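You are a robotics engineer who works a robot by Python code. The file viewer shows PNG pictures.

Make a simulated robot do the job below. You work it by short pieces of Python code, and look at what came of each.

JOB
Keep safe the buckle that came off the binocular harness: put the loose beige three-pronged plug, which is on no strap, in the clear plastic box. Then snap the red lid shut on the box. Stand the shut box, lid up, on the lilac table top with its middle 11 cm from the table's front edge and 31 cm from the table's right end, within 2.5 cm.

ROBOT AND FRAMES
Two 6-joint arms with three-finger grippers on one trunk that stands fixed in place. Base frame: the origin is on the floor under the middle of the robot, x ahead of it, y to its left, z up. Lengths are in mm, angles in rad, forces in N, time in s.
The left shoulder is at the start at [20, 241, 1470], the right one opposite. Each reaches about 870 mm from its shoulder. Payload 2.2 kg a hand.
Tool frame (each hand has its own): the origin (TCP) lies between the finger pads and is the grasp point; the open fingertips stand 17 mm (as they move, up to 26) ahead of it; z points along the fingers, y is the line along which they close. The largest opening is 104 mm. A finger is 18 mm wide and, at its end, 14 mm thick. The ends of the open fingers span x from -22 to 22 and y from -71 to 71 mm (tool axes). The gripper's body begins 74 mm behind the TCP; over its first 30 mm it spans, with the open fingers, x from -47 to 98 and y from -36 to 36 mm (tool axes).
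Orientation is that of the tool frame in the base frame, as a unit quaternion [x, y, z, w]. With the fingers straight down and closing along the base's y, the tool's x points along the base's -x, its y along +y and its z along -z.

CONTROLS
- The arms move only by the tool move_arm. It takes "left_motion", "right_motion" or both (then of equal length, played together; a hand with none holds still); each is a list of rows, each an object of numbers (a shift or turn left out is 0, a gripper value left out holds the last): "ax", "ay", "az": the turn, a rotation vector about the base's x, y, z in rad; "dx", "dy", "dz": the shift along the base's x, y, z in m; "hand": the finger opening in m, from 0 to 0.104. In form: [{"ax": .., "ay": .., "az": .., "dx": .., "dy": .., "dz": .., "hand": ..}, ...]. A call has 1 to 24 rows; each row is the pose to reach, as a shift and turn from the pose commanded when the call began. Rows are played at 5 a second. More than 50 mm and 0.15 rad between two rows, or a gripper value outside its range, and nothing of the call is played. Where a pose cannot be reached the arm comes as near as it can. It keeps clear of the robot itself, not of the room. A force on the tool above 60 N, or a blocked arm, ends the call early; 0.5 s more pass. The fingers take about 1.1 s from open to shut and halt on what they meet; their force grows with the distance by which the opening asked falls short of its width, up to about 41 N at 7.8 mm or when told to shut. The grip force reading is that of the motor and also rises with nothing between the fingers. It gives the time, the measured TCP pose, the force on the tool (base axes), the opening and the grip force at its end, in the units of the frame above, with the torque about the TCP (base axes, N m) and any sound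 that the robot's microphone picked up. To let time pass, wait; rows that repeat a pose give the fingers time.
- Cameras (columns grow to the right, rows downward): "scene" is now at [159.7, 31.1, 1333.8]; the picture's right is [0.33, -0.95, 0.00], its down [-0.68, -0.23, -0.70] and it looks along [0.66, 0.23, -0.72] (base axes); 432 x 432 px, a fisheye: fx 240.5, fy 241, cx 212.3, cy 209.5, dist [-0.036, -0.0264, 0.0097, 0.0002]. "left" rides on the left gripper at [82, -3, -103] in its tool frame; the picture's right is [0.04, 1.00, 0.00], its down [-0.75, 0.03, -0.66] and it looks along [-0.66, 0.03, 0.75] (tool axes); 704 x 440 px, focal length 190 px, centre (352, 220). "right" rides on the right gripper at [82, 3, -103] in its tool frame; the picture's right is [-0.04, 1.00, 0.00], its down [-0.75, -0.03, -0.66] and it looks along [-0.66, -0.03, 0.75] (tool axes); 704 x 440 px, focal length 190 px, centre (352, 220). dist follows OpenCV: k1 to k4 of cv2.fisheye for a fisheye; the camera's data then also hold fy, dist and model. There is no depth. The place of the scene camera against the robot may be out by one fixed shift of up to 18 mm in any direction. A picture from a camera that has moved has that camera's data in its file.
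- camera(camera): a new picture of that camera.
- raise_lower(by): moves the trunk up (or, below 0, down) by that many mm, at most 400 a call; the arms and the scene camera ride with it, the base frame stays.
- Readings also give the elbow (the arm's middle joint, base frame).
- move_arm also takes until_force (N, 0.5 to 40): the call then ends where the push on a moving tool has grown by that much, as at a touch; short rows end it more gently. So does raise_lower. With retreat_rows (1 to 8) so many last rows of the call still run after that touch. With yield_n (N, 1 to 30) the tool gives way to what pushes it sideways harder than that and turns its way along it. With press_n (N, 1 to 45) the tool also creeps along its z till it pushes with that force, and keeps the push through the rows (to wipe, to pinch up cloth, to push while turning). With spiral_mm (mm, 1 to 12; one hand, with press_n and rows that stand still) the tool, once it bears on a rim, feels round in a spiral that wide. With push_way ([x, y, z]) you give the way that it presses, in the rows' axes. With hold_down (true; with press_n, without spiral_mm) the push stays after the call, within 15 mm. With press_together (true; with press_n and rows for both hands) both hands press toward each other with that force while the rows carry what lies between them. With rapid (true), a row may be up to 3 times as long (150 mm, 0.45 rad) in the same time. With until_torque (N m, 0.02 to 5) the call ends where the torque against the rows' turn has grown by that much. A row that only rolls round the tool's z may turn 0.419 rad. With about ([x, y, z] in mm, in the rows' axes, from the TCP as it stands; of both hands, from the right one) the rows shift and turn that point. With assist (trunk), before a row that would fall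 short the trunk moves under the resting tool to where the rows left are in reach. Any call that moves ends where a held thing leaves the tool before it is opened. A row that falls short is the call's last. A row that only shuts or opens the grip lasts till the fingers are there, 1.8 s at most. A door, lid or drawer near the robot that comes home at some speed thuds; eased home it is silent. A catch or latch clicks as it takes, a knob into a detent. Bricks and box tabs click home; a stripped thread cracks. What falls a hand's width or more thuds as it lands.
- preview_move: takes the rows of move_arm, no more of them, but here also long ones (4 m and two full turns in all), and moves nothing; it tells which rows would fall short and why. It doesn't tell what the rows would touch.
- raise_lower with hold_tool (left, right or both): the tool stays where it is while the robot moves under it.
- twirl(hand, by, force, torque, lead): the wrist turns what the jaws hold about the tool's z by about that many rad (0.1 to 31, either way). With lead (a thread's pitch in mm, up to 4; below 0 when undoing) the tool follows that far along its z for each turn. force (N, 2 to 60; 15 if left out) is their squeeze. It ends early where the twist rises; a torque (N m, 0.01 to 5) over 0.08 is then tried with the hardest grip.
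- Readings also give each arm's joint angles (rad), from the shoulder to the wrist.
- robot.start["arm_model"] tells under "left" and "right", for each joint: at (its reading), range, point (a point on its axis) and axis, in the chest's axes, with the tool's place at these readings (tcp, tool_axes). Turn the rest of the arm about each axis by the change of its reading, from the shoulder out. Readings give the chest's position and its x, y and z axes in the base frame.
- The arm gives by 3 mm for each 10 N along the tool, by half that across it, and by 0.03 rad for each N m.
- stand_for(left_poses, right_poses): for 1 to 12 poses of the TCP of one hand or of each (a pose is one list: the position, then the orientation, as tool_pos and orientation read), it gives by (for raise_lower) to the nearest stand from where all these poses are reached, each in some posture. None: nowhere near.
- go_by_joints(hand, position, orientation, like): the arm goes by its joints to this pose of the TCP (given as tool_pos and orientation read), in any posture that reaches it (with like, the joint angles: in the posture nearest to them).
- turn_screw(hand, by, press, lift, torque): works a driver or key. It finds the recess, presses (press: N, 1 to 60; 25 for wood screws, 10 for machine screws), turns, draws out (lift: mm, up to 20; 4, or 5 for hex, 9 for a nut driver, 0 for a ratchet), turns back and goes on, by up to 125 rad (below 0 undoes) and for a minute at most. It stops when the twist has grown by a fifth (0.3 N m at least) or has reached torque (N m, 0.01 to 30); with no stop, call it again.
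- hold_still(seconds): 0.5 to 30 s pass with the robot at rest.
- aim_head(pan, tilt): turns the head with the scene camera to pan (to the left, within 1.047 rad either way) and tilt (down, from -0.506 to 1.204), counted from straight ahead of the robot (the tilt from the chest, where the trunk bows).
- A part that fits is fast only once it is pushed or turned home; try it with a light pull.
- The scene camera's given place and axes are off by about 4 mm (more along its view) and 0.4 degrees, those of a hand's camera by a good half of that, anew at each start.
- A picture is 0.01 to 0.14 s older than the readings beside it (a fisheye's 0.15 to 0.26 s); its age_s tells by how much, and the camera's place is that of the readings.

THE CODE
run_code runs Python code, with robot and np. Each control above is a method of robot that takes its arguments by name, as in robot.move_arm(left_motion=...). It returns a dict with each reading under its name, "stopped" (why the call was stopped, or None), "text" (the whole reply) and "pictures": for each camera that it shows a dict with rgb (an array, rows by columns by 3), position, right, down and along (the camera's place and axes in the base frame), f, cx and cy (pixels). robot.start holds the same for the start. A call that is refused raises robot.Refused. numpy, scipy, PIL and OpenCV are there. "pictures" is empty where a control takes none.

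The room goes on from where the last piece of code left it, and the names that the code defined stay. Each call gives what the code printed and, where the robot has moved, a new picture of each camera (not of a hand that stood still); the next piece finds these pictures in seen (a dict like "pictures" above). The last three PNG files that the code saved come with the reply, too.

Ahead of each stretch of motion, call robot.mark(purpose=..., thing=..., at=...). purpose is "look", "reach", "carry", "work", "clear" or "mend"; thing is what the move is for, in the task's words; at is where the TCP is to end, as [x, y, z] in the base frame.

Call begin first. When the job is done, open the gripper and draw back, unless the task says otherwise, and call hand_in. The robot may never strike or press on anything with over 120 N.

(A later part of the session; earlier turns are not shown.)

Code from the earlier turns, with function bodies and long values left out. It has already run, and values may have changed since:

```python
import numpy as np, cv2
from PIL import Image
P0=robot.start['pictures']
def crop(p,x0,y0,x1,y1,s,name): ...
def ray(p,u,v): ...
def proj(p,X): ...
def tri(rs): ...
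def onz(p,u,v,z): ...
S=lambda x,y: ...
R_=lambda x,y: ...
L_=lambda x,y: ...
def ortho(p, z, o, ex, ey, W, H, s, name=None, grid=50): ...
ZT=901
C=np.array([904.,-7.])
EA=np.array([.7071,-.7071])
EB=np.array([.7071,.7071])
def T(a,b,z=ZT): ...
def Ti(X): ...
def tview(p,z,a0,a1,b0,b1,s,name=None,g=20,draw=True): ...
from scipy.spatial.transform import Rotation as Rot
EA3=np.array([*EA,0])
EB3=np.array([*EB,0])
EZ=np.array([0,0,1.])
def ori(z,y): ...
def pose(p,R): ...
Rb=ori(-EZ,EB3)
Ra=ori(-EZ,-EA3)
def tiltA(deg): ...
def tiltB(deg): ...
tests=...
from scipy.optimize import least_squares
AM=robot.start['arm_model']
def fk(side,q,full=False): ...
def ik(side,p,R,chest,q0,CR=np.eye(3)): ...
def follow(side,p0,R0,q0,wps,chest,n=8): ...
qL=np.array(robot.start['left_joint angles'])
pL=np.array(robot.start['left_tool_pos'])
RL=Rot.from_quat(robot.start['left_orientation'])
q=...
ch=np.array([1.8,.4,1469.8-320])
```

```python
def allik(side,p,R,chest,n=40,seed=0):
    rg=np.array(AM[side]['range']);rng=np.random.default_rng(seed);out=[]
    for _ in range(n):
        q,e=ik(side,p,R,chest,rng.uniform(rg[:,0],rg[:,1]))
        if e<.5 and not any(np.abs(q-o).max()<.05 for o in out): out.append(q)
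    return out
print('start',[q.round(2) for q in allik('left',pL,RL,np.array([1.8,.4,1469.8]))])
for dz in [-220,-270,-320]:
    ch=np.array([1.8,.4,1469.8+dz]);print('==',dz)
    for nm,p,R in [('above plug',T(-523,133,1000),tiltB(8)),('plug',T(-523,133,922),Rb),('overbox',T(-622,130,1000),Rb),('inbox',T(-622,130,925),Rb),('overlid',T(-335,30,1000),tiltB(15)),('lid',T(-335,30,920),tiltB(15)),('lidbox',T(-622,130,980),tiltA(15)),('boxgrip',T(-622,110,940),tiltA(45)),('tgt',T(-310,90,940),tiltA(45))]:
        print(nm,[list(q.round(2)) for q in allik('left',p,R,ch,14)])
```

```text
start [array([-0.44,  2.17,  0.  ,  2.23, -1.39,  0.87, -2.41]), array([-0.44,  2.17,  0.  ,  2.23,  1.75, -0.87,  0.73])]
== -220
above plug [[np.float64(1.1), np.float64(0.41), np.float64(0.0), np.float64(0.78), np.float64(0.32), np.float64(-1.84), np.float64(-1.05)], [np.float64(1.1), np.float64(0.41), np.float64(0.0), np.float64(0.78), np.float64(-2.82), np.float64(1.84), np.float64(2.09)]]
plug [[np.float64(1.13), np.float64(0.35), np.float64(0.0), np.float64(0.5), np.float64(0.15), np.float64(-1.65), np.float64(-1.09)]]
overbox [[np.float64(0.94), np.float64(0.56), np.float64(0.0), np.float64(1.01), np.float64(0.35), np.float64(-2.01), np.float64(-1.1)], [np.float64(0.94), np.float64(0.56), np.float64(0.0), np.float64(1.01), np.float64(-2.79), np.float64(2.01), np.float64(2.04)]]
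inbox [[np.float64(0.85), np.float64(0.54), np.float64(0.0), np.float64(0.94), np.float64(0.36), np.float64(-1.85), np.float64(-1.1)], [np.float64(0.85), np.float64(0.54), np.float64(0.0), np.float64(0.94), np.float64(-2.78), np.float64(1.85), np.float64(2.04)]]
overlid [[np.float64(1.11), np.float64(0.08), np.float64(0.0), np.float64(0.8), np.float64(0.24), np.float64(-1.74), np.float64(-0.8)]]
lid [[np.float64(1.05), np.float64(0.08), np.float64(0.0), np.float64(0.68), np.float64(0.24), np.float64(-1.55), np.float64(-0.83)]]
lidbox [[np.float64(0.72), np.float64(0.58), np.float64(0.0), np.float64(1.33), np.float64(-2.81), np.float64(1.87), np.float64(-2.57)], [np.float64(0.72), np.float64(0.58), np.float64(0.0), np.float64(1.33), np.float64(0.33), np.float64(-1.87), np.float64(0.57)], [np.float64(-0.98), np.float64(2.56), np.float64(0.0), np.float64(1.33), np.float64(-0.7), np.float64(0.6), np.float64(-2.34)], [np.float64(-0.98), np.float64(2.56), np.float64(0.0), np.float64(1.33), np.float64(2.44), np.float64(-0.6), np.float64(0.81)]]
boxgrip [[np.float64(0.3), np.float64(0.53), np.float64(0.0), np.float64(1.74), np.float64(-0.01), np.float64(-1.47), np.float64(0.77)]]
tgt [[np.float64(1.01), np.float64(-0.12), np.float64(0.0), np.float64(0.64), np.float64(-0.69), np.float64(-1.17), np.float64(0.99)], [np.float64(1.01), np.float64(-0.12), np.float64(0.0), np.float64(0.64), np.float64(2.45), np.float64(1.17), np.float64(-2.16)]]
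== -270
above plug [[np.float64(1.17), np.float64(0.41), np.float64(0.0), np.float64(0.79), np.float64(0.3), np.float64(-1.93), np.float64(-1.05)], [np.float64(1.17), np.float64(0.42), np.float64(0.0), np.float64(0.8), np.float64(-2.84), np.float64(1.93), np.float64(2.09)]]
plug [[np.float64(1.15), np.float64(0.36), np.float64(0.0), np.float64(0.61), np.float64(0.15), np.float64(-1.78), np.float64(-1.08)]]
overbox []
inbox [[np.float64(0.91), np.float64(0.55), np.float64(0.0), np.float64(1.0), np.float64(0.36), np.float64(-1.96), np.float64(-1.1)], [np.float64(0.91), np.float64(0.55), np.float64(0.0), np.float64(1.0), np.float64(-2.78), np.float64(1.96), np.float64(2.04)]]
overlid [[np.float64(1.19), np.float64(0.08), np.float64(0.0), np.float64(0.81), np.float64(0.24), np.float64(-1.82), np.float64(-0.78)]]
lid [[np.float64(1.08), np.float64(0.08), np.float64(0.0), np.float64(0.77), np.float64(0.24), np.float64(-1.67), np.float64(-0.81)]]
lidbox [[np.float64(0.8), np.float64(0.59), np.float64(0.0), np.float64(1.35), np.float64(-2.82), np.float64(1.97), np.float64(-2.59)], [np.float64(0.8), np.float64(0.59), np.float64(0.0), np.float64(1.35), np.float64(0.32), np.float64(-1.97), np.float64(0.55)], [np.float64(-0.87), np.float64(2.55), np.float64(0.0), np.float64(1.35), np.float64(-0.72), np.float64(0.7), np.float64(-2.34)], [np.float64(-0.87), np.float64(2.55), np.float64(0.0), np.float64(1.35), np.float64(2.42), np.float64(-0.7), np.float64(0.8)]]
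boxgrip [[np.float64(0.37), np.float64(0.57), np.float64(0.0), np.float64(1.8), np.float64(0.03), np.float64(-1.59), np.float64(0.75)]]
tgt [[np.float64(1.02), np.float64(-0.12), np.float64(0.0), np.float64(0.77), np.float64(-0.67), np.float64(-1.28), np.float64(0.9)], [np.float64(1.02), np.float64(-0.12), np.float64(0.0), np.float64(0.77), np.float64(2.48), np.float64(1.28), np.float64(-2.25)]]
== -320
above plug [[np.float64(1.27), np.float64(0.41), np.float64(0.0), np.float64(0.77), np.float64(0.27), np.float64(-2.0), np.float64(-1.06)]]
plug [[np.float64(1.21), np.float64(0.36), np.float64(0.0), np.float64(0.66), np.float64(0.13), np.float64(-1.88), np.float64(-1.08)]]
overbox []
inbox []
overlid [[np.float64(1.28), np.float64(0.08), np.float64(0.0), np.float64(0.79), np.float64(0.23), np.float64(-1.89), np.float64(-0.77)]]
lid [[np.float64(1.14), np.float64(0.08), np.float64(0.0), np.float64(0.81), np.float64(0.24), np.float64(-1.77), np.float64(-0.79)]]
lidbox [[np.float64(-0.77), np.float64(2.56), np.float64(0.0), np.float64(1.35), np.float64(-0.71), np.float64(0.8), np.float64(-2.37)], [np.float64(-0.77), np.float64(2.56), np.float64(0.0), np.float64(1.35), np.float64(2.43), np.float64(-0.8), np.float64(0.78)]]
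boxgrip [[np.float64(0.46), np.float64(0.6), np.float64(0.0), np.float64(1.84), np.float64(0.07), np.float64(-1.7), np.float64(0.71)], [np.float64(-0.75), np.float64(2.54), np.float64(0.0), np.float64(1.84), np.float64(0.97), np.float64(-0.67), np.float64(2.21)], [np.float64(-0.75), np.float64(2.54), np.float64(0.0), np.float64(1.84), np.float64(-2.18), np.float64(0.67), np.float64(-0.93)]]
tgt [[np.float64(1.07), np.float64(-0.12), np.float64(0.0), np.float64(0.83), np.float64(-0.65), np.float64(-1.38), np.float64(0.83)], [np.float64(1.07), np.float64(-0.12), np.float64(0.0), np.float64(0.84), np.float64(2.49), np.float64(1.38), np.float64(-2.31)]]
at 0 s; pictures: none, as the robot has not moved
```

```python
np.set_printoptions(suppress=True,precision=2,linewidth=160)
X,e=tri([S(718,8),R_(636,833)]);print('lever top',X,Ti(X),e)
X,e=tri([S(700,92),R_(572,768)]);print('lever',X,Ti(X),e)
ch0=np.array([1.8,.4,1469.8])
pre=T(-530,130,1225)
q1,e=ik('left',pre,tiltB(10),ch0,[1.1,.41,0,.78,.32,-1.84,-1.05]);print(q1,e)
for s in np.linspace(0,1,11):
    t,Rt,pts=fk('left',qL+(q1-qL)*s,True);print(round(s,1),t+ch0,Rt[:,2],pts[3]+ch0)
ch=ch0+[0,0,-210]
follow('left',pre-[0,0,210],tiltB(10),q1,[('plug',T(-523,133,928),Rb),('up',T(-540,133,1010),tiltB(5)),('overbox',T(-622,130,1010),tiltB(8)),('inbox',T(-622,130,930),Rb),('overbox',T(-622,130,1010),tiltB(8)),('overlid',T(-335,30,1000),tiltB(12)),('lid',T(-335,30,920),tiltB(12)),('overlid',T(-335,30,1000),tiltB(12)),('lidbox',T(-622,130,1000),tiltA(12))],ch)
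```

```text
lever top [ 894.36  391.44 1263.11] [-288.55  274.93 1263.11] [6.9, 6.9]
lever [ 936.68  433.39 1177.39] [-288.29  334.5  1177.39] [6.7, 6.7]
[ 1.05  0.44  0.    0.86  0.39 -1.87 -1.04] 3.432338777520508e-13
0.0 [ 335.03  383.58 1218.46] [ 0. -0. -1.] [ 132.86  523.06 1633.86]
0.1 [ 396.84  443.31 1254.81] [ 0.2   0.05 -0.98] [  92.15  552.66 1599.3 ]
0.2 [ 437.49  508.34 1288.88] [ 0.35  0.11 -0.93] [  64.    572.89 1553.06]
0.3 [ 460.11  571.39 1310.78] [ 0.44  0.17 -0.88] [  51.44  583.15 1499.9 ]
0.4 [ 471.96  624.17 1314.64] [ 0.48  0.22 -0.85] [  55.87  583.13 1445.28]
0.5 [ 481.9   658.75 1300.3 ] [ 0.48  0.23 -0.85] [  76.82  572.82 1394.83]
0.6 [ 497.41  669.03 1273.3 ] [ 0.44  0.2  -0.87] [ 112.05  552.55 1353.72]
0.7 [ 522.16  651.97 1243.07] [ 0.39  0.14 -0.91] [ 157.79  522.9  1326.15]
0.8 [ 554.97  608.17 1220.03] [ 0.32  0.04 -0.95] [ 209.11  484.79 1314.88]
0.9 [ 590.48  541.8  1212.55] [ 0.23 -0.05 -0.97] [ 260.43  439.34 1320.95]
1.0 [ 621.16  459.69 1225.  ] [ 0.12 -0.12 -0.98] [ 306.14  387.94 1343.56]
plug [ 1.13  0.35  0.    0.49  0.15 -1.64 -1.09] err 0.0 worst 0.0 elbow [ 326.  357. 1149.]
up [ 1.08  0.42  0.    0.81  0.29 -1.88 -1.07] err 0.0 worst 0.0 elbow [ 312.  383. 1141.]
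overbox [ 0.89  0.62  0.    1.07  0.56 -1.95 -1.05] err 0.0 worst 0.0 elbow [ 256.  441. 1108.]
inbox [ 0.84  0.54  0.    0.93  0.36 -1.84 -1.11] err 0.0 worst 0.0 elbow [ 262.  416. 1087.]
overbox [ 0.89  0.62  0.    1.07  0.56 -1.95 -1.05] err 0.0 worst 0.0 elbow [ 256.  441. 1108.]
overlid [ 1.14  0.07  0.    0.72  0.19 -1.72 -0.8 ] err 0.0 worst 0.0 elbow [ 345.  265. 1146.]
lid [ 1.09  0.07  0.    0.56  0.19 -1.52 -0.84] err 0.0 worst 0.0 elbow [ 340.  264. 1130.]
overlid [ 1.14  0.07  0.    0.72  0.19 -1.72 -0.8 ] err 0.0 worst 0.0 elbow [ 345.  265. 1146.]
lidbox [ 0.77  0.58  0.    1.28  0.34 -1.91  0.55] err 0.0 worst 0.0 elbow [ 243.  428. 1075.]
at 0 s; pictures: none, as the robot has not moved
```

```python
def show(r,side='left'):
    print('stopped',r['stopped'],'t',r.get('time'))
    for k in ['tool_pos','orientation','contact_force','torque','opening','finger_force','joint angles']:
        print(' ',k,r.get(side+'_'+k))
    print('  table',Ti(r[side+'_tool_pos']),'chest',r.get('chest position'),r.get('chest axes'))
    for l in r['text'].split('\n'):
        if any(w in l.lower() for w in ['sound','click','thud','short','heard']): print('  >>',l)
robot.mark(purpose='reach',thing='loose beige three-pronged plug',at=list(map(float,pre-[0,0,210])))
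r=robot.go_by_joints(hand='left',position=list(map(float,pre)),orientation=list(map(float,tiltB(10).as_quat())),like=list(map(float,q1)))
show(r);print(r['text'])
Phigh={'left':robot.camera(camera='left')['pictures']['left']}
Image.fromarray(Phigh['left']['rgb']).save('a.png')
```

```text
stopped None t 4.4
  tool_pos [621.4, 459.4, 1224.5]
  orientation [0.379, 0.921, -0.034, 0.082]
  contact_force [-0.8, -0.4, 0.6]
  torque [0.0, -0.01, 0.01]
  opening 104.1
  finger_force 0.1
  joint angles [1.056, 0.442, 0.0, 0.862, 0.391, -1.862, -1.033]
  table [-529.62  129.96 1224.5 ] chest [1.3, 0.1, 1471.4] [[1.0, 0.0, -0.0019], [0.0, 1.0, -0.0002], [0.0019, 0.0002, 1.0]]
time: 4.4
left_tool_pos: [621.4, 459.4, 1224.5]
left_orientation: [0.379, 0.921, -0.034, 0.082]
left_contact_force: [-0.8, -0.4, 0.6]
left_torque: [0.0, -0.01, 0.01]
left_opening: 104.1
left_finger_force: 0.1
left_joint angles: [1.056, 0.442, 0.0, 0.862, 0.391, -1.862, -1.033]
left_elbow: [305.7, 388.4, 1347.2]
right_tool_pos: [629.1, 1.6, 1362.1]
right_orientation: [0.0, 1.0, 0.0, 0.0]
right_contact_force: [-0.2, -0.3, 0.3]
right_torque: [-0.02, 0.0, -0.02]
right_opening: 103.9
right_finger_force: 0.1
right_joint angles: [1.635, -0.377, 0.0, 0.204, 0.024, -1.833, 0.382]
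right_elbow: [339.5, -114.1, 1522.5]
trunk travel left (down, up): [-662.0, 80.0]
chest position: [1.3, 0.1, 1471.4]
chest axes: [[1.0, 0.0, -0.0019], [0.0, 1.0, -0.0002], [0.0019, 0.0002, 1.0]]
head pan, tilt: [0.333, 0.798]
at 4 s; pictures: scene, left, a.png
```

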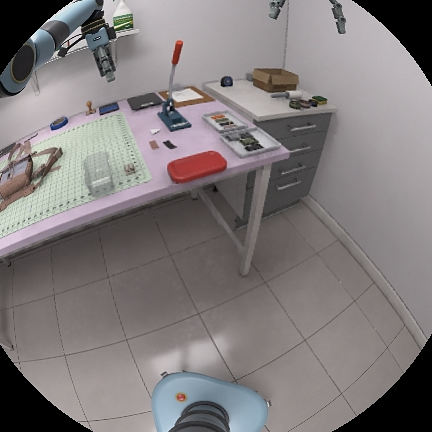

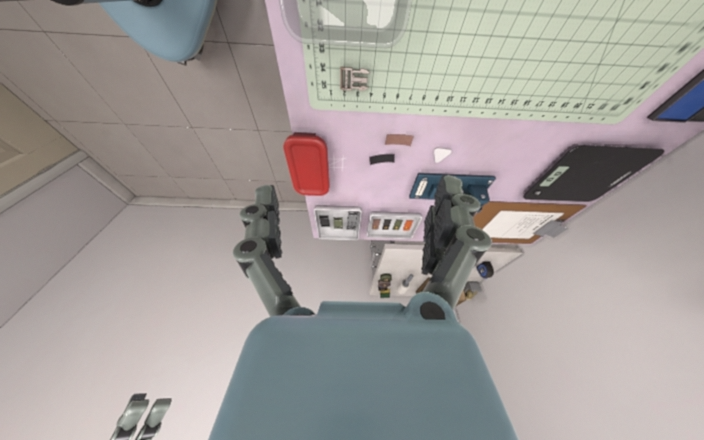

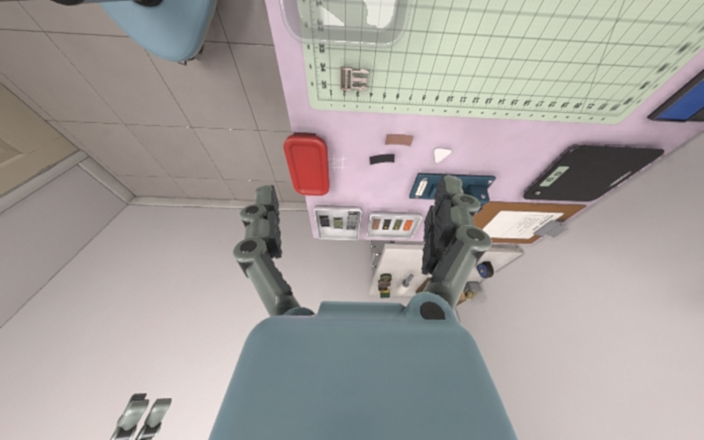

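```python
r=robot.raise_lower(by=-210)
show(r);show(r,'right')
P1={k:robot.camera(camera=k)['pictures'][k] for k in ['left','right','scene']}
tview(P1['left'],ZT,-680,-200,-60,260,3,'a.png')
tview(P1['right'],ZT,-720,-200,-60,280,3,'b.png')
```

```text
stopped None t 7.6
  tool_pos [619.2, 459.0, 1016.4]
  orientation [0.379, 0.921, -0.034, 0.082]
  contact_force [-0.6, -0.4, 0.1]
  torque [0.0, 0.01, -0.02]
  opening 104.1
  finger_force 0.1
  joint angles [1.049, 0.456, 0.0, 0.935, 0.419, -1.895, -1.012]
  table [-530.89  128.13 1016.4 ] chest [9.4, -0.4, 1262.6] [[0.9994, 0.0, -0.0332], [0.0, 1.0, -0.0001], [0.0332, 0.0001, 0.9994]]
stopped None t 7.6
  tool_pos [629.5, 1.7, 1147.2]
  orientation [0.001, 1.0, -0.002, -0.004]
  contact_force [0.0, -0.1, 0.3]
  torque [0.0, -0.01, -0.01]
  opening 103.9
  finger_force 0.0
  joint angles [1.534, -0.387, 0.0, 0.449, -0.028, -1.963, 0.377]
  table [-200.25 -187.95 1147.2 ] chest [9.4, -0.4, 1262.6] [[0.9994, 0.0, -0.0332], [0.0, 1.0, -0.0001], [0.0332, 0.0001, 0.9994]]
at 8 s; pictures: scene, right, left, a.png, b.png
```

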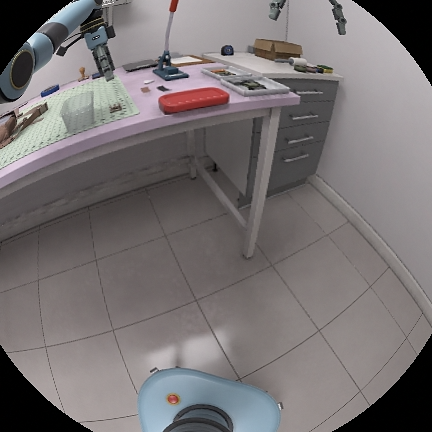

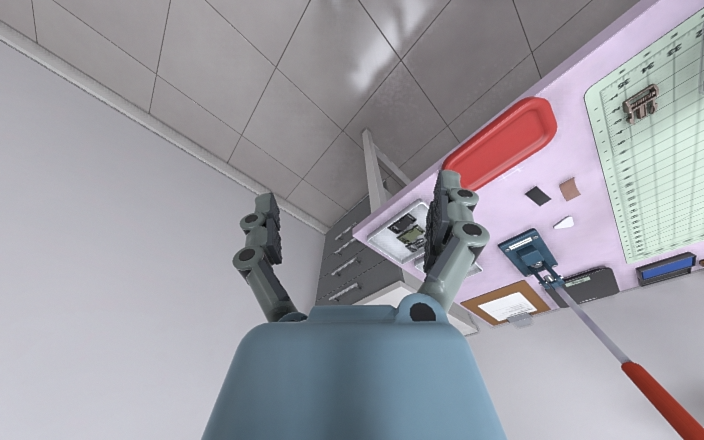

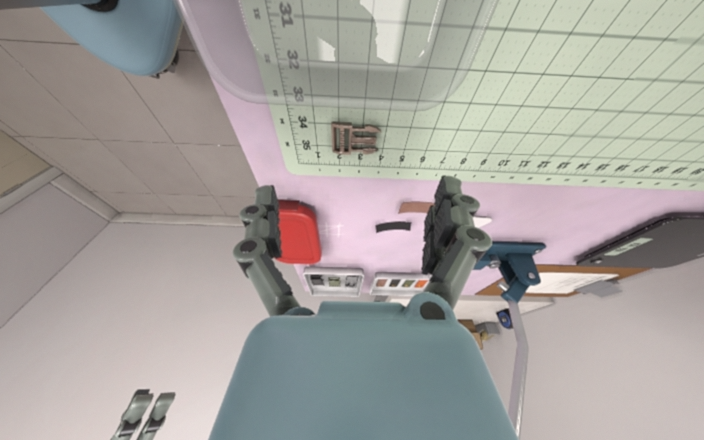

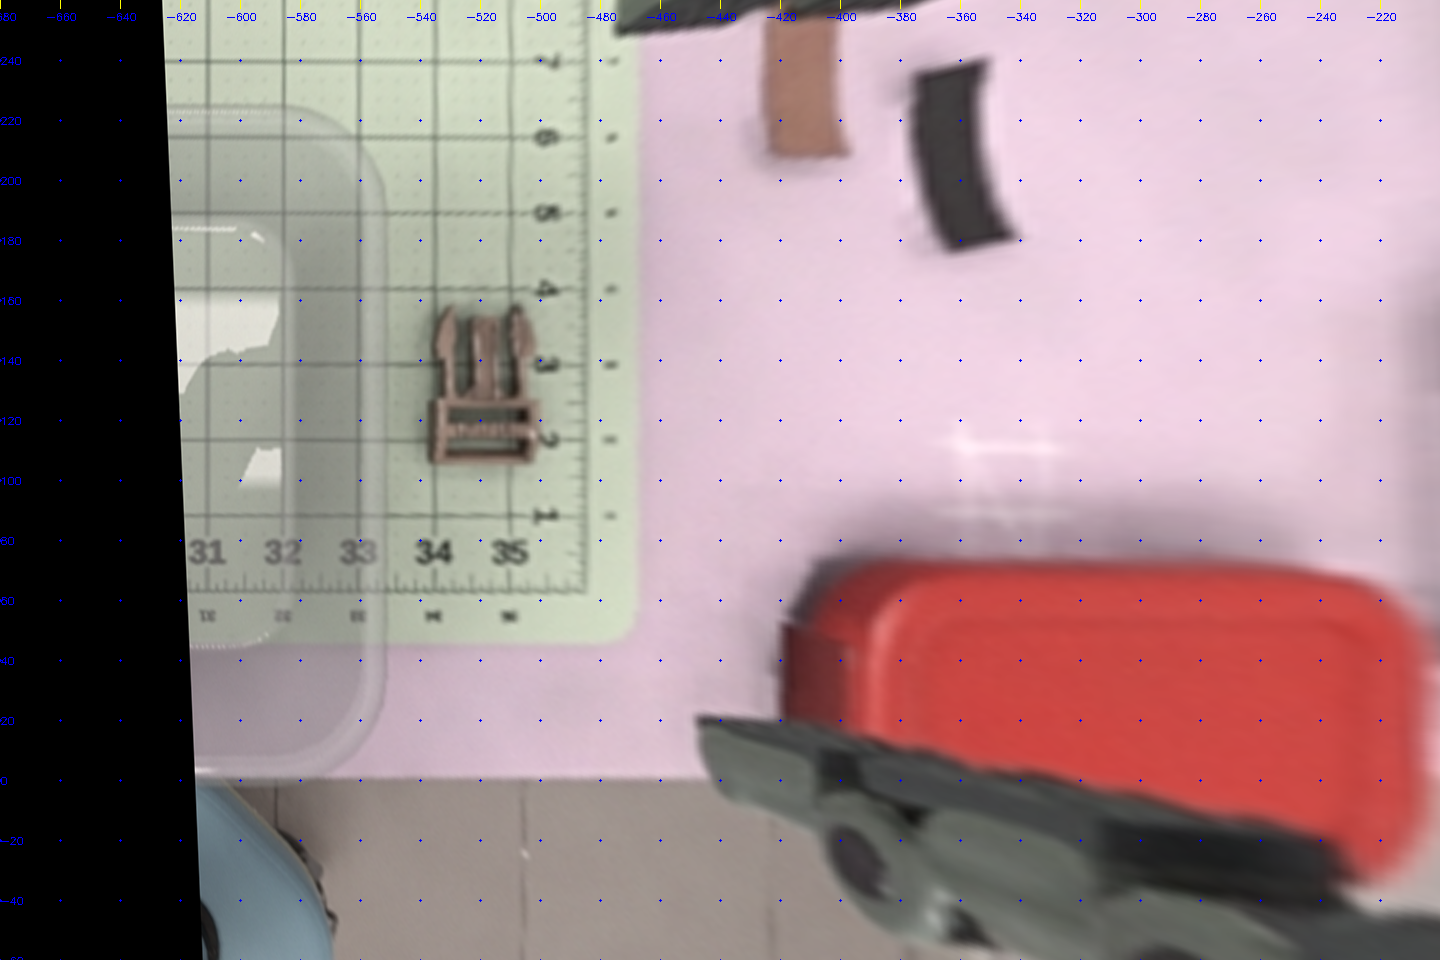

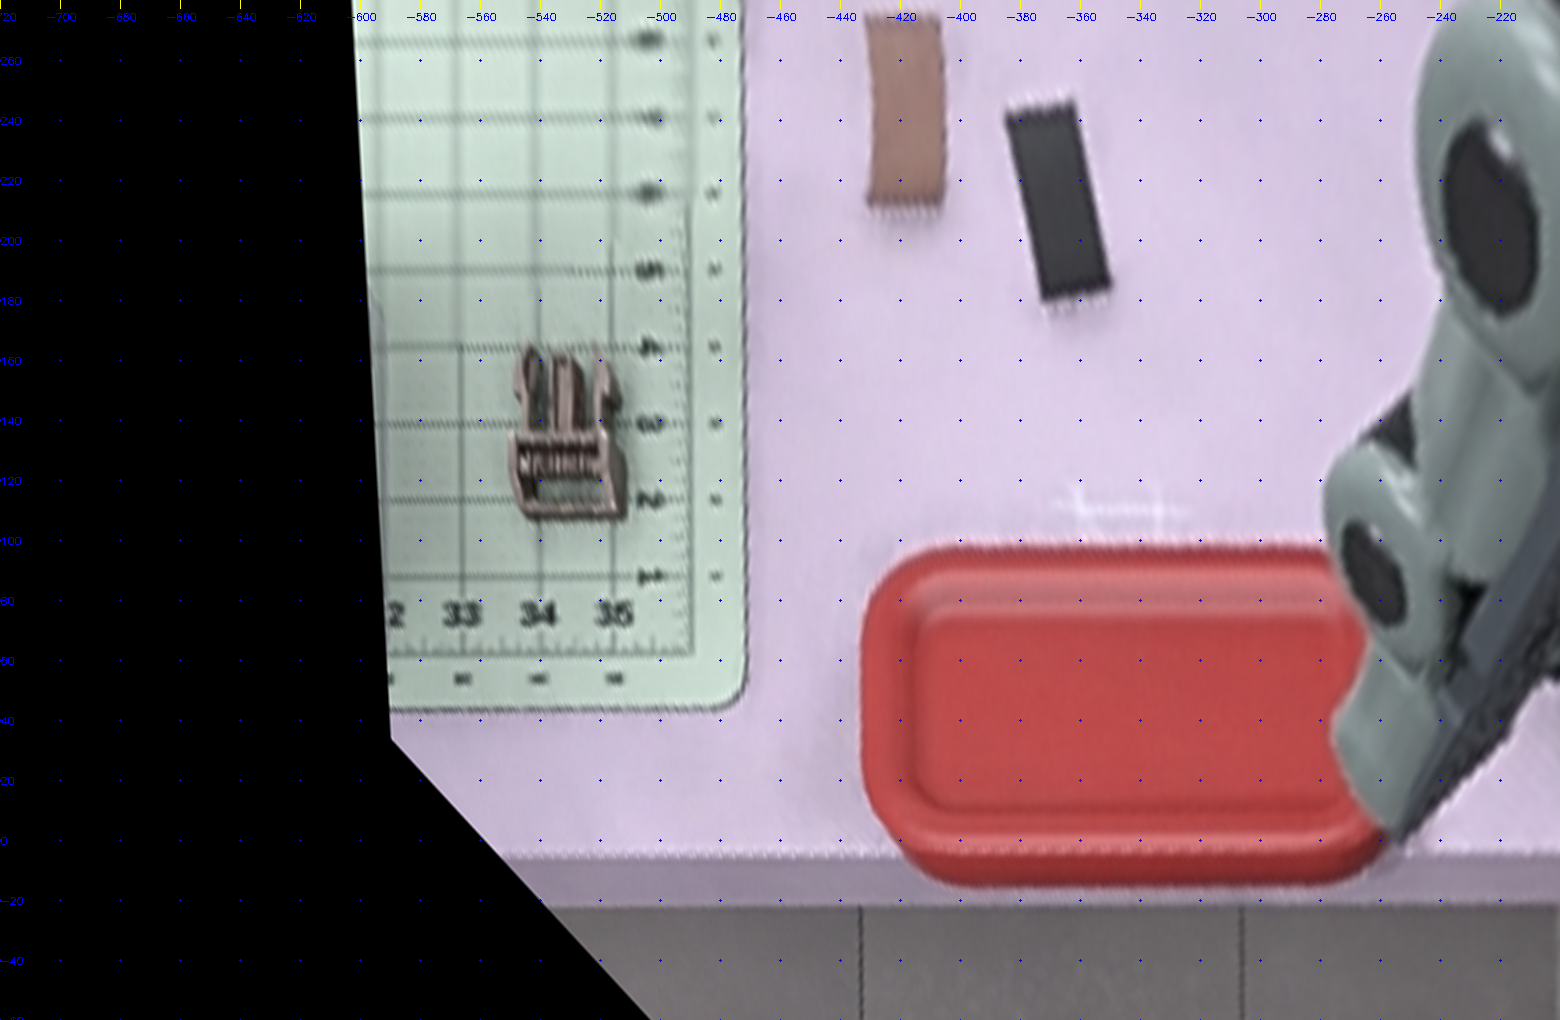

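```python
from scipy import ndimage as ndi
def gridpts(p,z=902,a35=-512.5,b1=88.3,ni=12,nj=12,s=3,thr=.55,excl=None):
    a0,a1,b0,b1_=-860,-470,50,420
    im=tview(p,z,a0,a1,b0,b1_,s,draw=False).astype(np.float32);g=im.mean(2)
    hp=ndi.gaussian_filter(g,9)-ndi.gaussian_filter(g,1.5)
    green=((im[...,1]>im[...,0]+3)&(im[...,1]>im[...,2]+3)&(g>90)).astype(np.float32)
    out=[];w=int(11*s)
    for i in range(1,ni):
        for j in range(1,nj):
            a=a35-25.4*i;b=b1+25.4*j
            if excl is not None and excl(a,b): continue
            x=int((a-a0)*s);y=int((b1_-b)*s)
            if x<w or y<w or x>g.shape[1]-w or y>g.shape[0]-w: continue
            if green[y-w:y+w,x-w:x+w].mean()<.93: continue
            W=hp[y-w:y+w+1,x-w:x+w+1];px=np.median(W,0);py=np.median(W,1);r=[]
            for pr in (px,py):
                k=np.argmax(pr)
                if k<3 or k>len(pr)-4 or pr[k]<3: break
                ww=np.clip(pr-.5*pr[k],0,None);ww[np.abs(np.arange(len(pr))-k)>8]=0
                r.append((ww*np.arange(len(pr))).sum()/ww.sum()-w)
            if len(r)<2: continue
            aa=a0+(x+r[0]+.5)/s;bb=b1_-(y+r[1]+.5)/s
            out.append((i,j,*proj(p,T(aa,bb,z)),aa-a,bb-b))
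    return np.array(out)
ex=lambda a,b:(-560<a and b<180)
views=[('left',P0['left']),('left',Phigh['left']),('left',P1['left']),('right',P0['right']),('right',P1['right'])]
G=[]
for k,p in views:
    g=gridpts(p,excl=ex);G.append(g);print(k,len(g),np.median(g[:,4:],0),g[:,4:].std(0))
def fixcam(p,d):
    M=np.stack([p['right'],p['down'],p['along']],1).astype(float);u,_,vt=np.linalg.svd(M);M=u@vt
    q=dict(p);q['position']=np.array(p['position'])+M@d[:3];M2=M@Rot.from_rotvec(d[3:]).as_matrix()
    q['right'],q['down'],q['along']=M2.T;return q
def matpt(x,i,j):
    c,s=np.cos(x[2]),np.sin(x[2]);da=-25.4*i;db=25.4*j
    a=x[0]+c*da-s*db;b=x[1]+s*da+c*db
    return np.stack([C[0]+a*EA[0]+b*EB[0],C[1]+a*EA[1]+b*EB[1],np.full_like(a,x[3])],-1)
def calib():
    def res(x):
        r=[x[4:7]/2.,x[7:10]/.004,x[10:13]/2.,x[13:16]/.004]
        for n,((k,p),g) in enumerate(zip(views,G)):
            e=x[16+6*n:22+6*n];d=(x[4:10] if k=='left' else x[10:16])+e
            r+=[e[:3]/.3,e[3:]/.001,((proj(fixcam(p,d),matpt(x,g[:,0],g[:,1]))-g[:,2:4])/.4).ravel()]
        return np.concatenate(r)
    x0=np.zeros(16+6*len(views));x0[:4]=[-512.5,88.3,0,902]
    s=least_squares(res,x0,loss='soft_l1',x_scale='jac');x=s.x
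    sd=np.sqrt(np.diag(np.linalg.inv(s.jac.T@s.jac)))
    print('mat',x[:2],np.degrees(x[2]),x[3],'sd',sd[[0,1,3]],'\nL',x[4:7],np.degrees(x[7:10]),'\nR',x[10:13],np.degrees(x[13:16]),'med res',np.median(np.abs(s.fun))*.4)
    print(x[16:].reshape(-1,6)*[1,1,1,57.3,57.3,57.3])
    return x
xc=calib();DC={'left':xc[4:10],'right':xc[10:16]}
```

```text
left 18 [ 0.31 -1.24] [0.51 0.28]
left 23 [1.57 0.07] [0.29 0.18]
left 28 [ 3.1  -2.34] [0.33 0.53]
right 70 [-0.87 -0.43] [1.09 0.5 ]
right 24 [-3.88 -1.65] [0.94 0.2 ]
mat [-510.81   86.69] 0.05780553441646241 900.50767817673 sd [1.48 1.19 2.05] 
L [-1.11 -0.77 -1.2 ] [-0.09 -0.06 -0.11] 
R [-0.79 -1.71 -2.94] [-0.11 -0.42  0.16] med res 0.1479232459357207
[[-0.11  0.01  0.06 -0.   -0.04 -0.  ]
 [-0.04  0.01  0.24 -0.04 -0.03 -0.  ]
 [ 0.13 -0.03 -0.65  0.03  0.16  0.  ]
 [-0.01 -0.14 -0.16  0.05  0.06 -0.05]
 [-0.    0.11  0.11 -0.07 -0.16  0.08]]
at 8 s; pictures: none, as the robot has not moved
```

```python
def cam(k,p): return fixcam(p,DC[k])
V=[fixcam(p,DC[k]+xc[16+6*n:22+6*n]) for n,(k,p) in enumerate(views)]
ims=[tview(V[i],909,-560,-485,90,175,6,g=10) for i in (2,4,1)]
Image.fromarray(np.hstack(ims)).save('a.png')
crop(P1['scene'],40,70,260,150,7,'b.png')
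ims=[tview(V[i],920,-450,-220,-40,100,3) for i in (0,1,2,3,4)]
Image.fromarray(np.vstack([np.hstack(ims[:2]),np.hstack(ims[2:4]),np.hstack([ims[4],ims[4]*0])])).save('c.png')
```

```text
at 8 s; pictures: a.png, b.png, c.png
```

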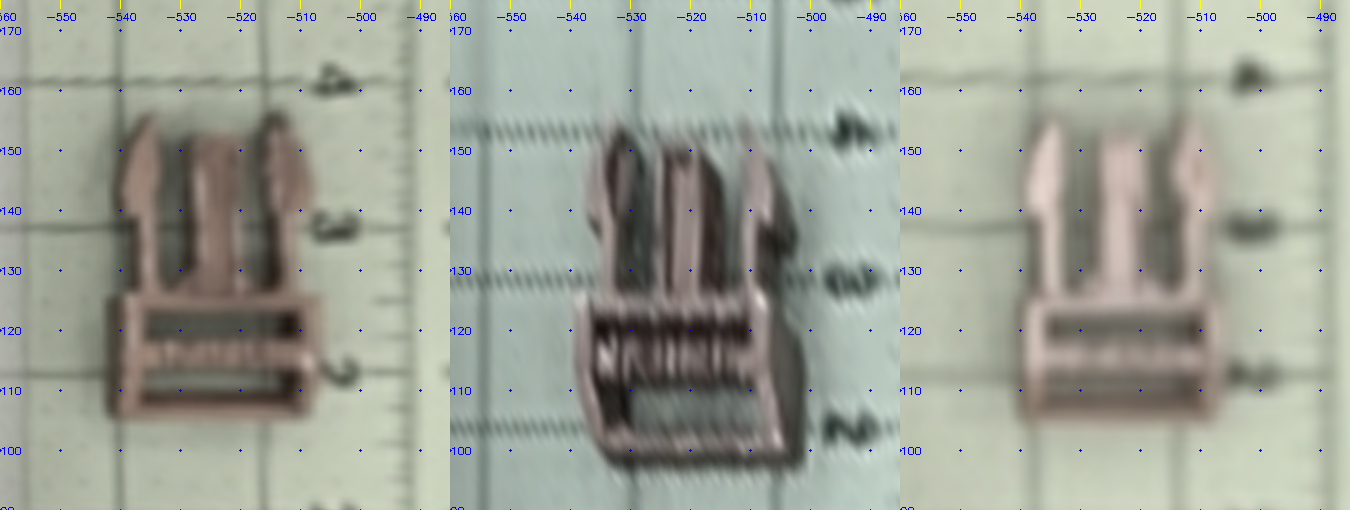

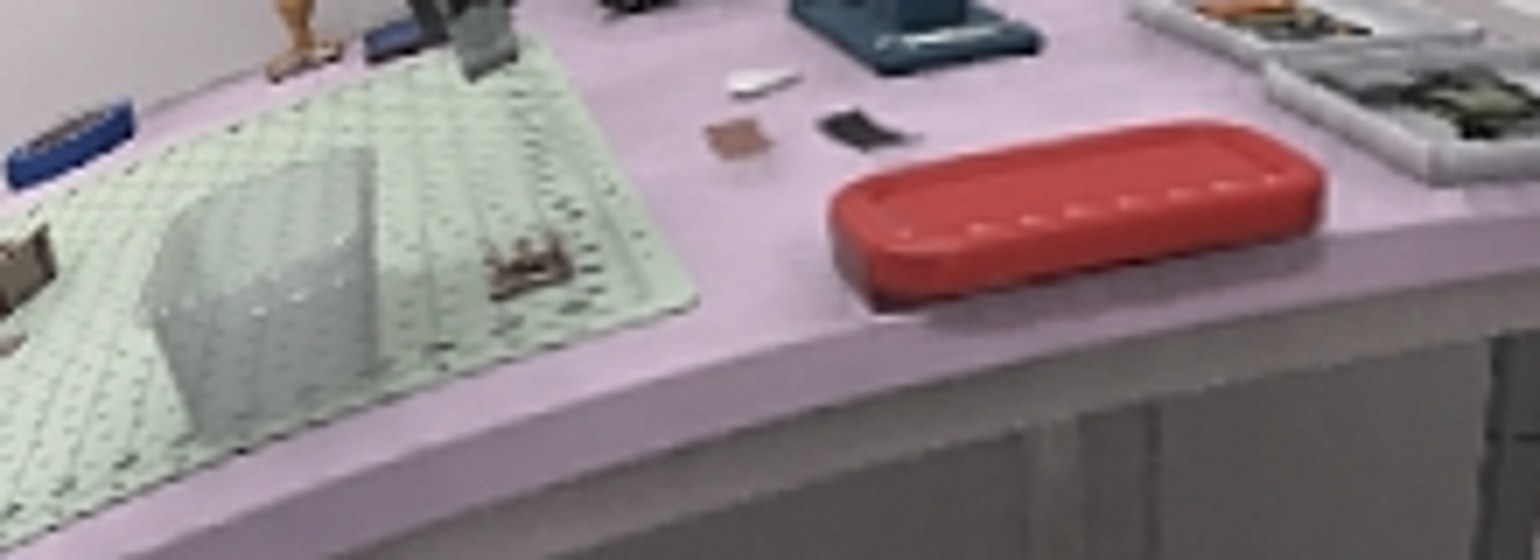

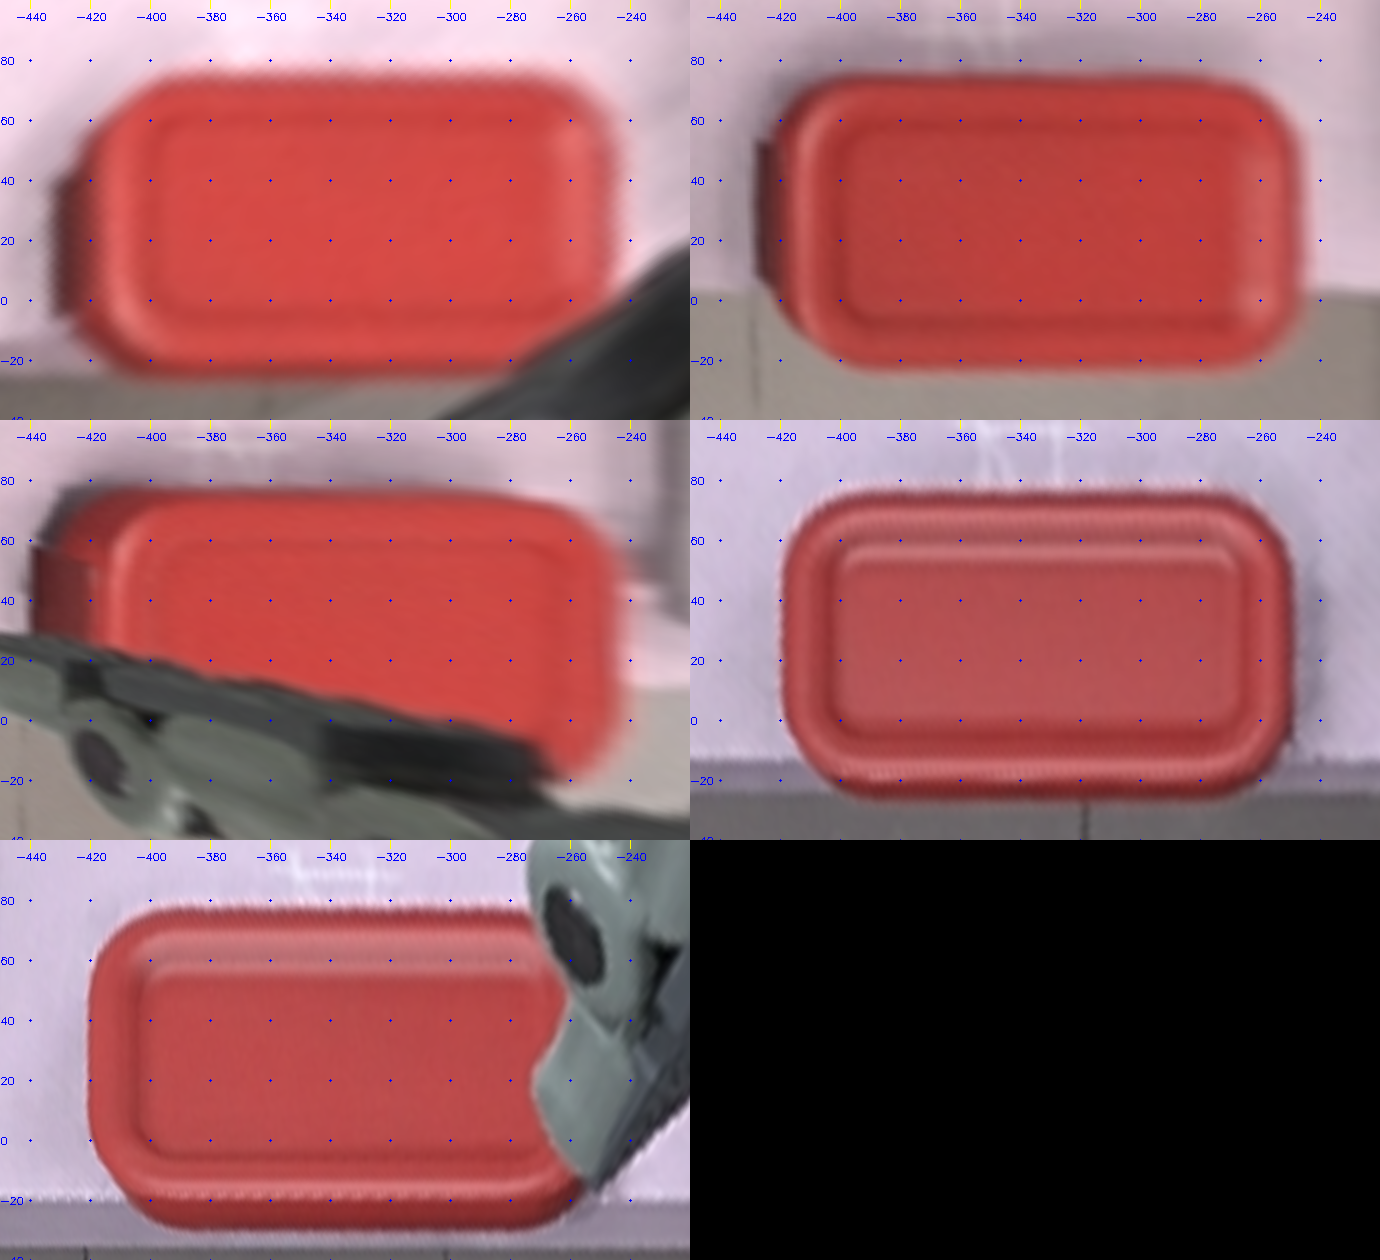

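```python
def enh(im,lo=1,hi=99):
    m=im.sum(2)>30;a,b=np.percentile(im[m],[lo,hi]);return np.clip((im.astype(float)-a)/(b-a)*255,0,255).astype(np.uint8)
ims=[tview(V[i],965,-690,-550,10,230,3.2) for i in (0,1,2,3)]
Image.fromarray(np.hstack(ims)).save('a.png')
for v in V: print(Ti(v['position']))
```

```text
[-734.24 -189.74 1321.26]
[-628.79  124.52 1312.92]
[-628.67  123.11 1103.44]
[-262.76 -246.03 1466.92]
[-262.49 -246.61 1252.51]
at 8 s; pictures: a.png
```

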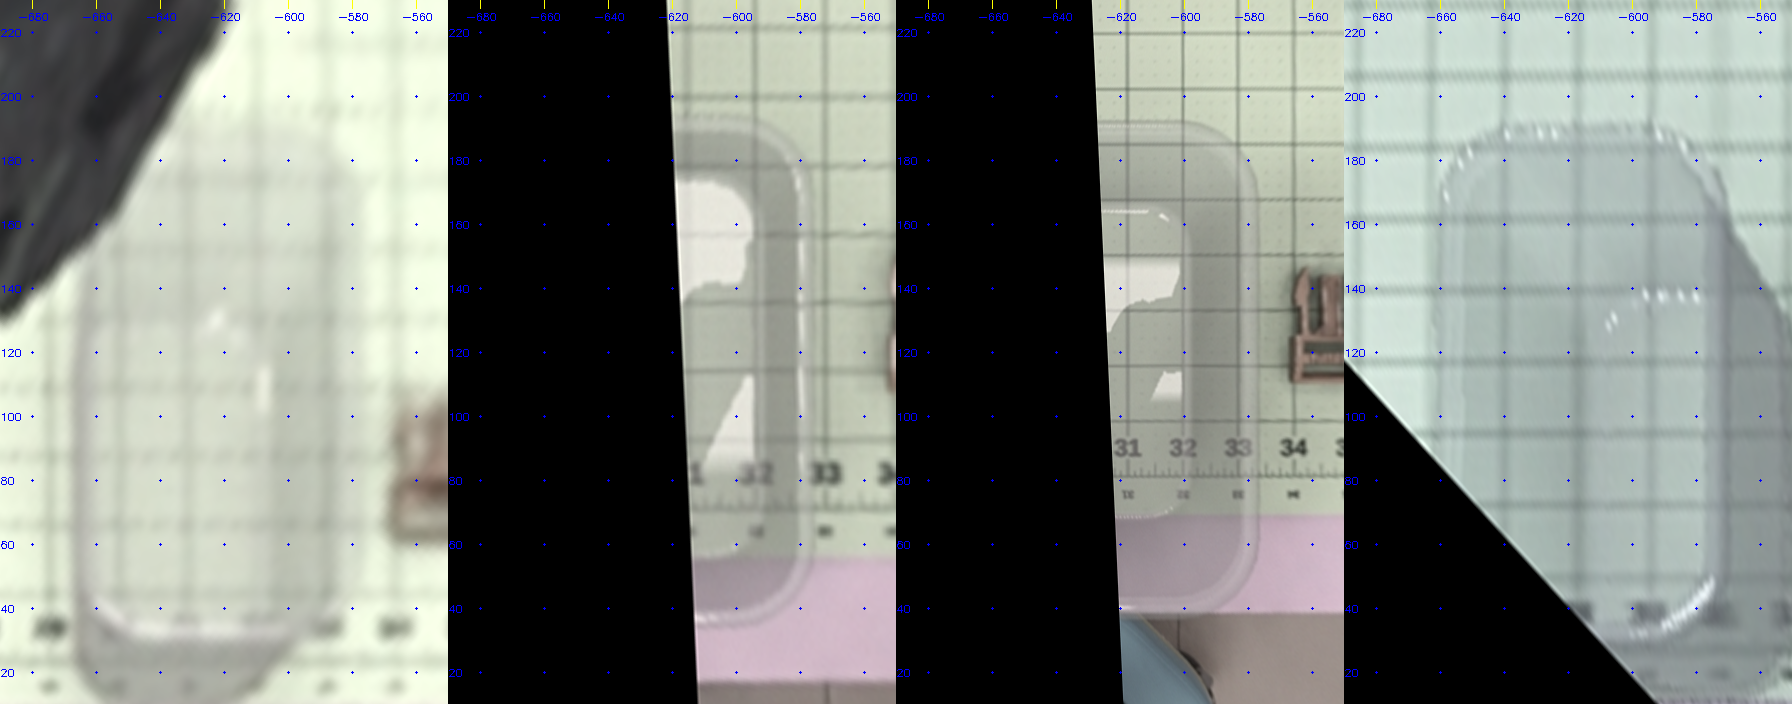

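```python
from scipy.interpolate import CubicSpline, PchipInterpolator
LAST={'r':r}
def cur(side='left'):
    r=LAST['r'];return np.array(r[side+'_tool_pos']),Rot.from_quat(r[side+'_orientation']),r[side+'_opening']
def rows_for(wps,side='left',step=30,astep=.11,n=None,ease=True,hand0=None):
    # wps: list of (pos,R,opening or None); smooth path through them
    p0,R0,h0=cur(side)
    if hand0 is not None:h0=hand0
    D=[np.zeros(6)];H=[h0];useh=any(w[2] is not None for w in wps)
    for p,R,h in wps:
        D.append(np.r_[np.array(p)-p0,(R*R0.inv()).as_rotvec()]);H.append(H[-1] if h is None else h)
    D=np.array(D);seg=np.maximum(np.linalg.norm(np.diff(D[:,:3],axis=0),axis=1)/step,np.linalg.norm(np.diff(D[:,3:],axis=0),axis=1)/astep)+1e-3
    s=np.r_[0,np.cumsum(seg)];f=PchipInterpolator(s,D);n=n or int(min(24,max(2,np.ceil(s[-1]*1.15))))
    u=np.arange(1,n+1)/n
    if ease:u=.55*u+.45*(3*u**2-2*u**3)
    out=[]
    for t in u*s[-1]:
        d=f(t);row=dict(dx=d[0]/1e3,dy=d[1]/1e3,dz=d[2]/1e3,ax=d[3],ay=d[4],az=d[5])
        if useh:row['hand']=float(np.clip(np.interp(t,s,H),0,104))/1e3
        out.append({k:float(v) for k,v in row.items()})
    return out
def mv(rows,side='left',**kw):
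    r=robot.move_arm(**{side+'_motion':rows},**kw);LAST['r']=r;show(r,side);return r
def pic(k='left'): return cam(k,robot.camera(camera=k)['pictures'][k])
def mark(p,t,at): robot.mark(purpose=p,thing=t,at=[float(v) for v in at])
PLUG=(-523.5,131)
rows=rows_for([(T(*PLUG,965),tiltB(2),64),(T(*PLUG,934),Rb,64)],step=20)
print(robot.preview_move(left_motion=rows)['text'])
mark('reach','loose beige three-pronged plug',T(*PLUG,926))
r=mv(rows)
p=pic();tview(p,906,-580,-460,70,190,7,'a.png',g=10)
```

```text
every row is in reach
stopped None t 9.1
  tool_pos [628.7, 456.3, 934.9]
  orientation [0.385, 0.923, 0.003, -0.001]
  contact_force [-0.2, 0.6, 4.4]
  torque [0.08, -0.18, 0.03]
  opening 64.1
  finger_force 0.2
  joint angles [1.1, 0.353, 0.0, 0.616, 0.162, -1.705, -1.079]
  table [-522.26  132.93  934.9 ] chest [9.2, -0.9, 1262.6] [[0.9995, 0.0, -0.033], [0.0, 1.0, 0.0003], [0.033, -0.0003, 0.9995]]
at 9 s; pictures: scene, left, a.png
```

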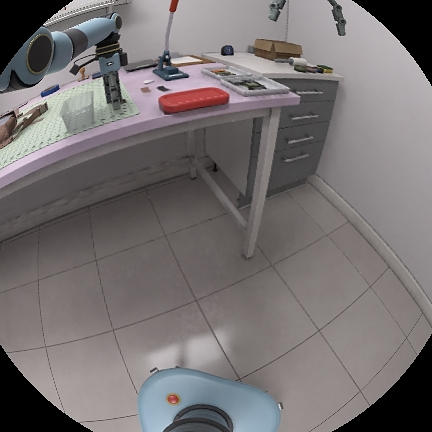

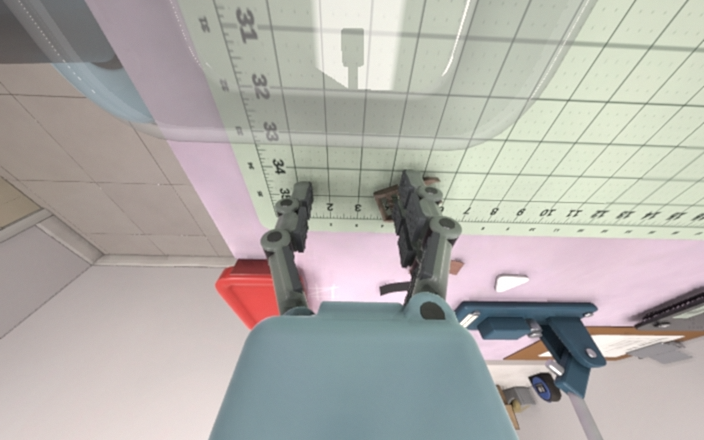

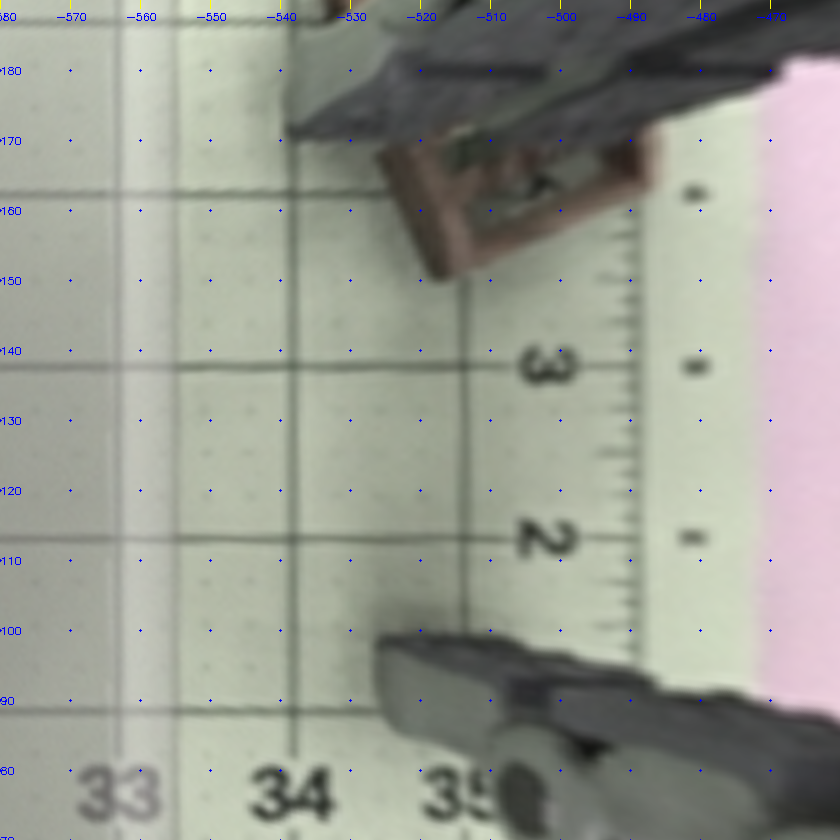

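```python
print(r['text'])
p=pic();ps=robot.camera(camera='scene')['pictures']['scene'];pr=pic('right')
crop(p,260,130,500,310,6,'a.png')
crop(ps,50,50,180,140,10,'b.png')
crop(pr,560,20,704,170,8,'c.png')
for x in rows:print({k:round(v,4) for k,v in x.items()})
```

```text
time: 9.1
left_tool_pos: [628.7, 456.3, 934.9]
left_orientation: [0.385, 0.923, 0.003, -0.001]
left_contact_force: [-0.2, 0.6, 4.4]
left_torque: [0.08, -0.18, 0.03]
left_opening: 64.1
left_finger_force: 0.2
left_joint angles: [1.1, 0.353, 0.0, 0.616, 0.162, -1.705, -1.079]
left_elbow: [323.4, 361.3, 1133.7]
right_tool_pos: [630.0, 1.4, 1146.6]
right_orientation: [0.001, 1.0, -0.002, -0.004]
right_contact_force: [0.5, 0.3, 0.0]
right_torque: [-0.05, 0.03, 0.01]
right_opening: 103.9
right_finger_force: 0.1
right_joint angles: [1.534, -0.387, 0.0, 0.443, -0.028, -1.958, 0.377]
right_elbow: [350.9, -110.7, 1270.7]
left joints allow a turn about the tool's z of: [1.92, -4.014]
trunk travel left (down, up): [-452.0, 290.0]
chest position: [9.2, -0.9, 1262.6]
chest axes: [[0.9995, 0.0, -0.033], [0.0, 1.0, 0.0003], [0.033, -0.0003, 0.9995]]
head pan, tilt: [0.333, 0.798]
{'dx': 0.0028, 'dy': -0.0012, 'dz': -0.0128, 'ax': 0.0327, 'ay': 0.0326, 'az': -0.0018, 'hand': 0.0941}
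{'dx': 0.0059, 'dy': -0.0026, 'dz': -0.031, 'ax': 0.0711, 'ay': 0.0709, 'az': -0.0037, 'hand': 0.0799}
{'dx': 0.0073, 'dy': -0.0032, 'dz': -0.051, 'ax': 0.1007, 'ay': 0.1005, 'az': -0.0046, 'hand': 0.0643}
{'dx': 0.0073, 'dy': -0.0032, 'dz': -0.0694, 'ax': 0.1182, 'ay': 0.1181, 'az': -0.0046, 'hand': 0.064}
{'dx': 0.0073, 'dy': -0.0032, 'dz': -0.0824, 'ax': 0.1258, 'ay': 0.1257, 'az': -0.0046, 'hand': 0.064}
at 9 s; pictures: a.png, b.png, c.png
```

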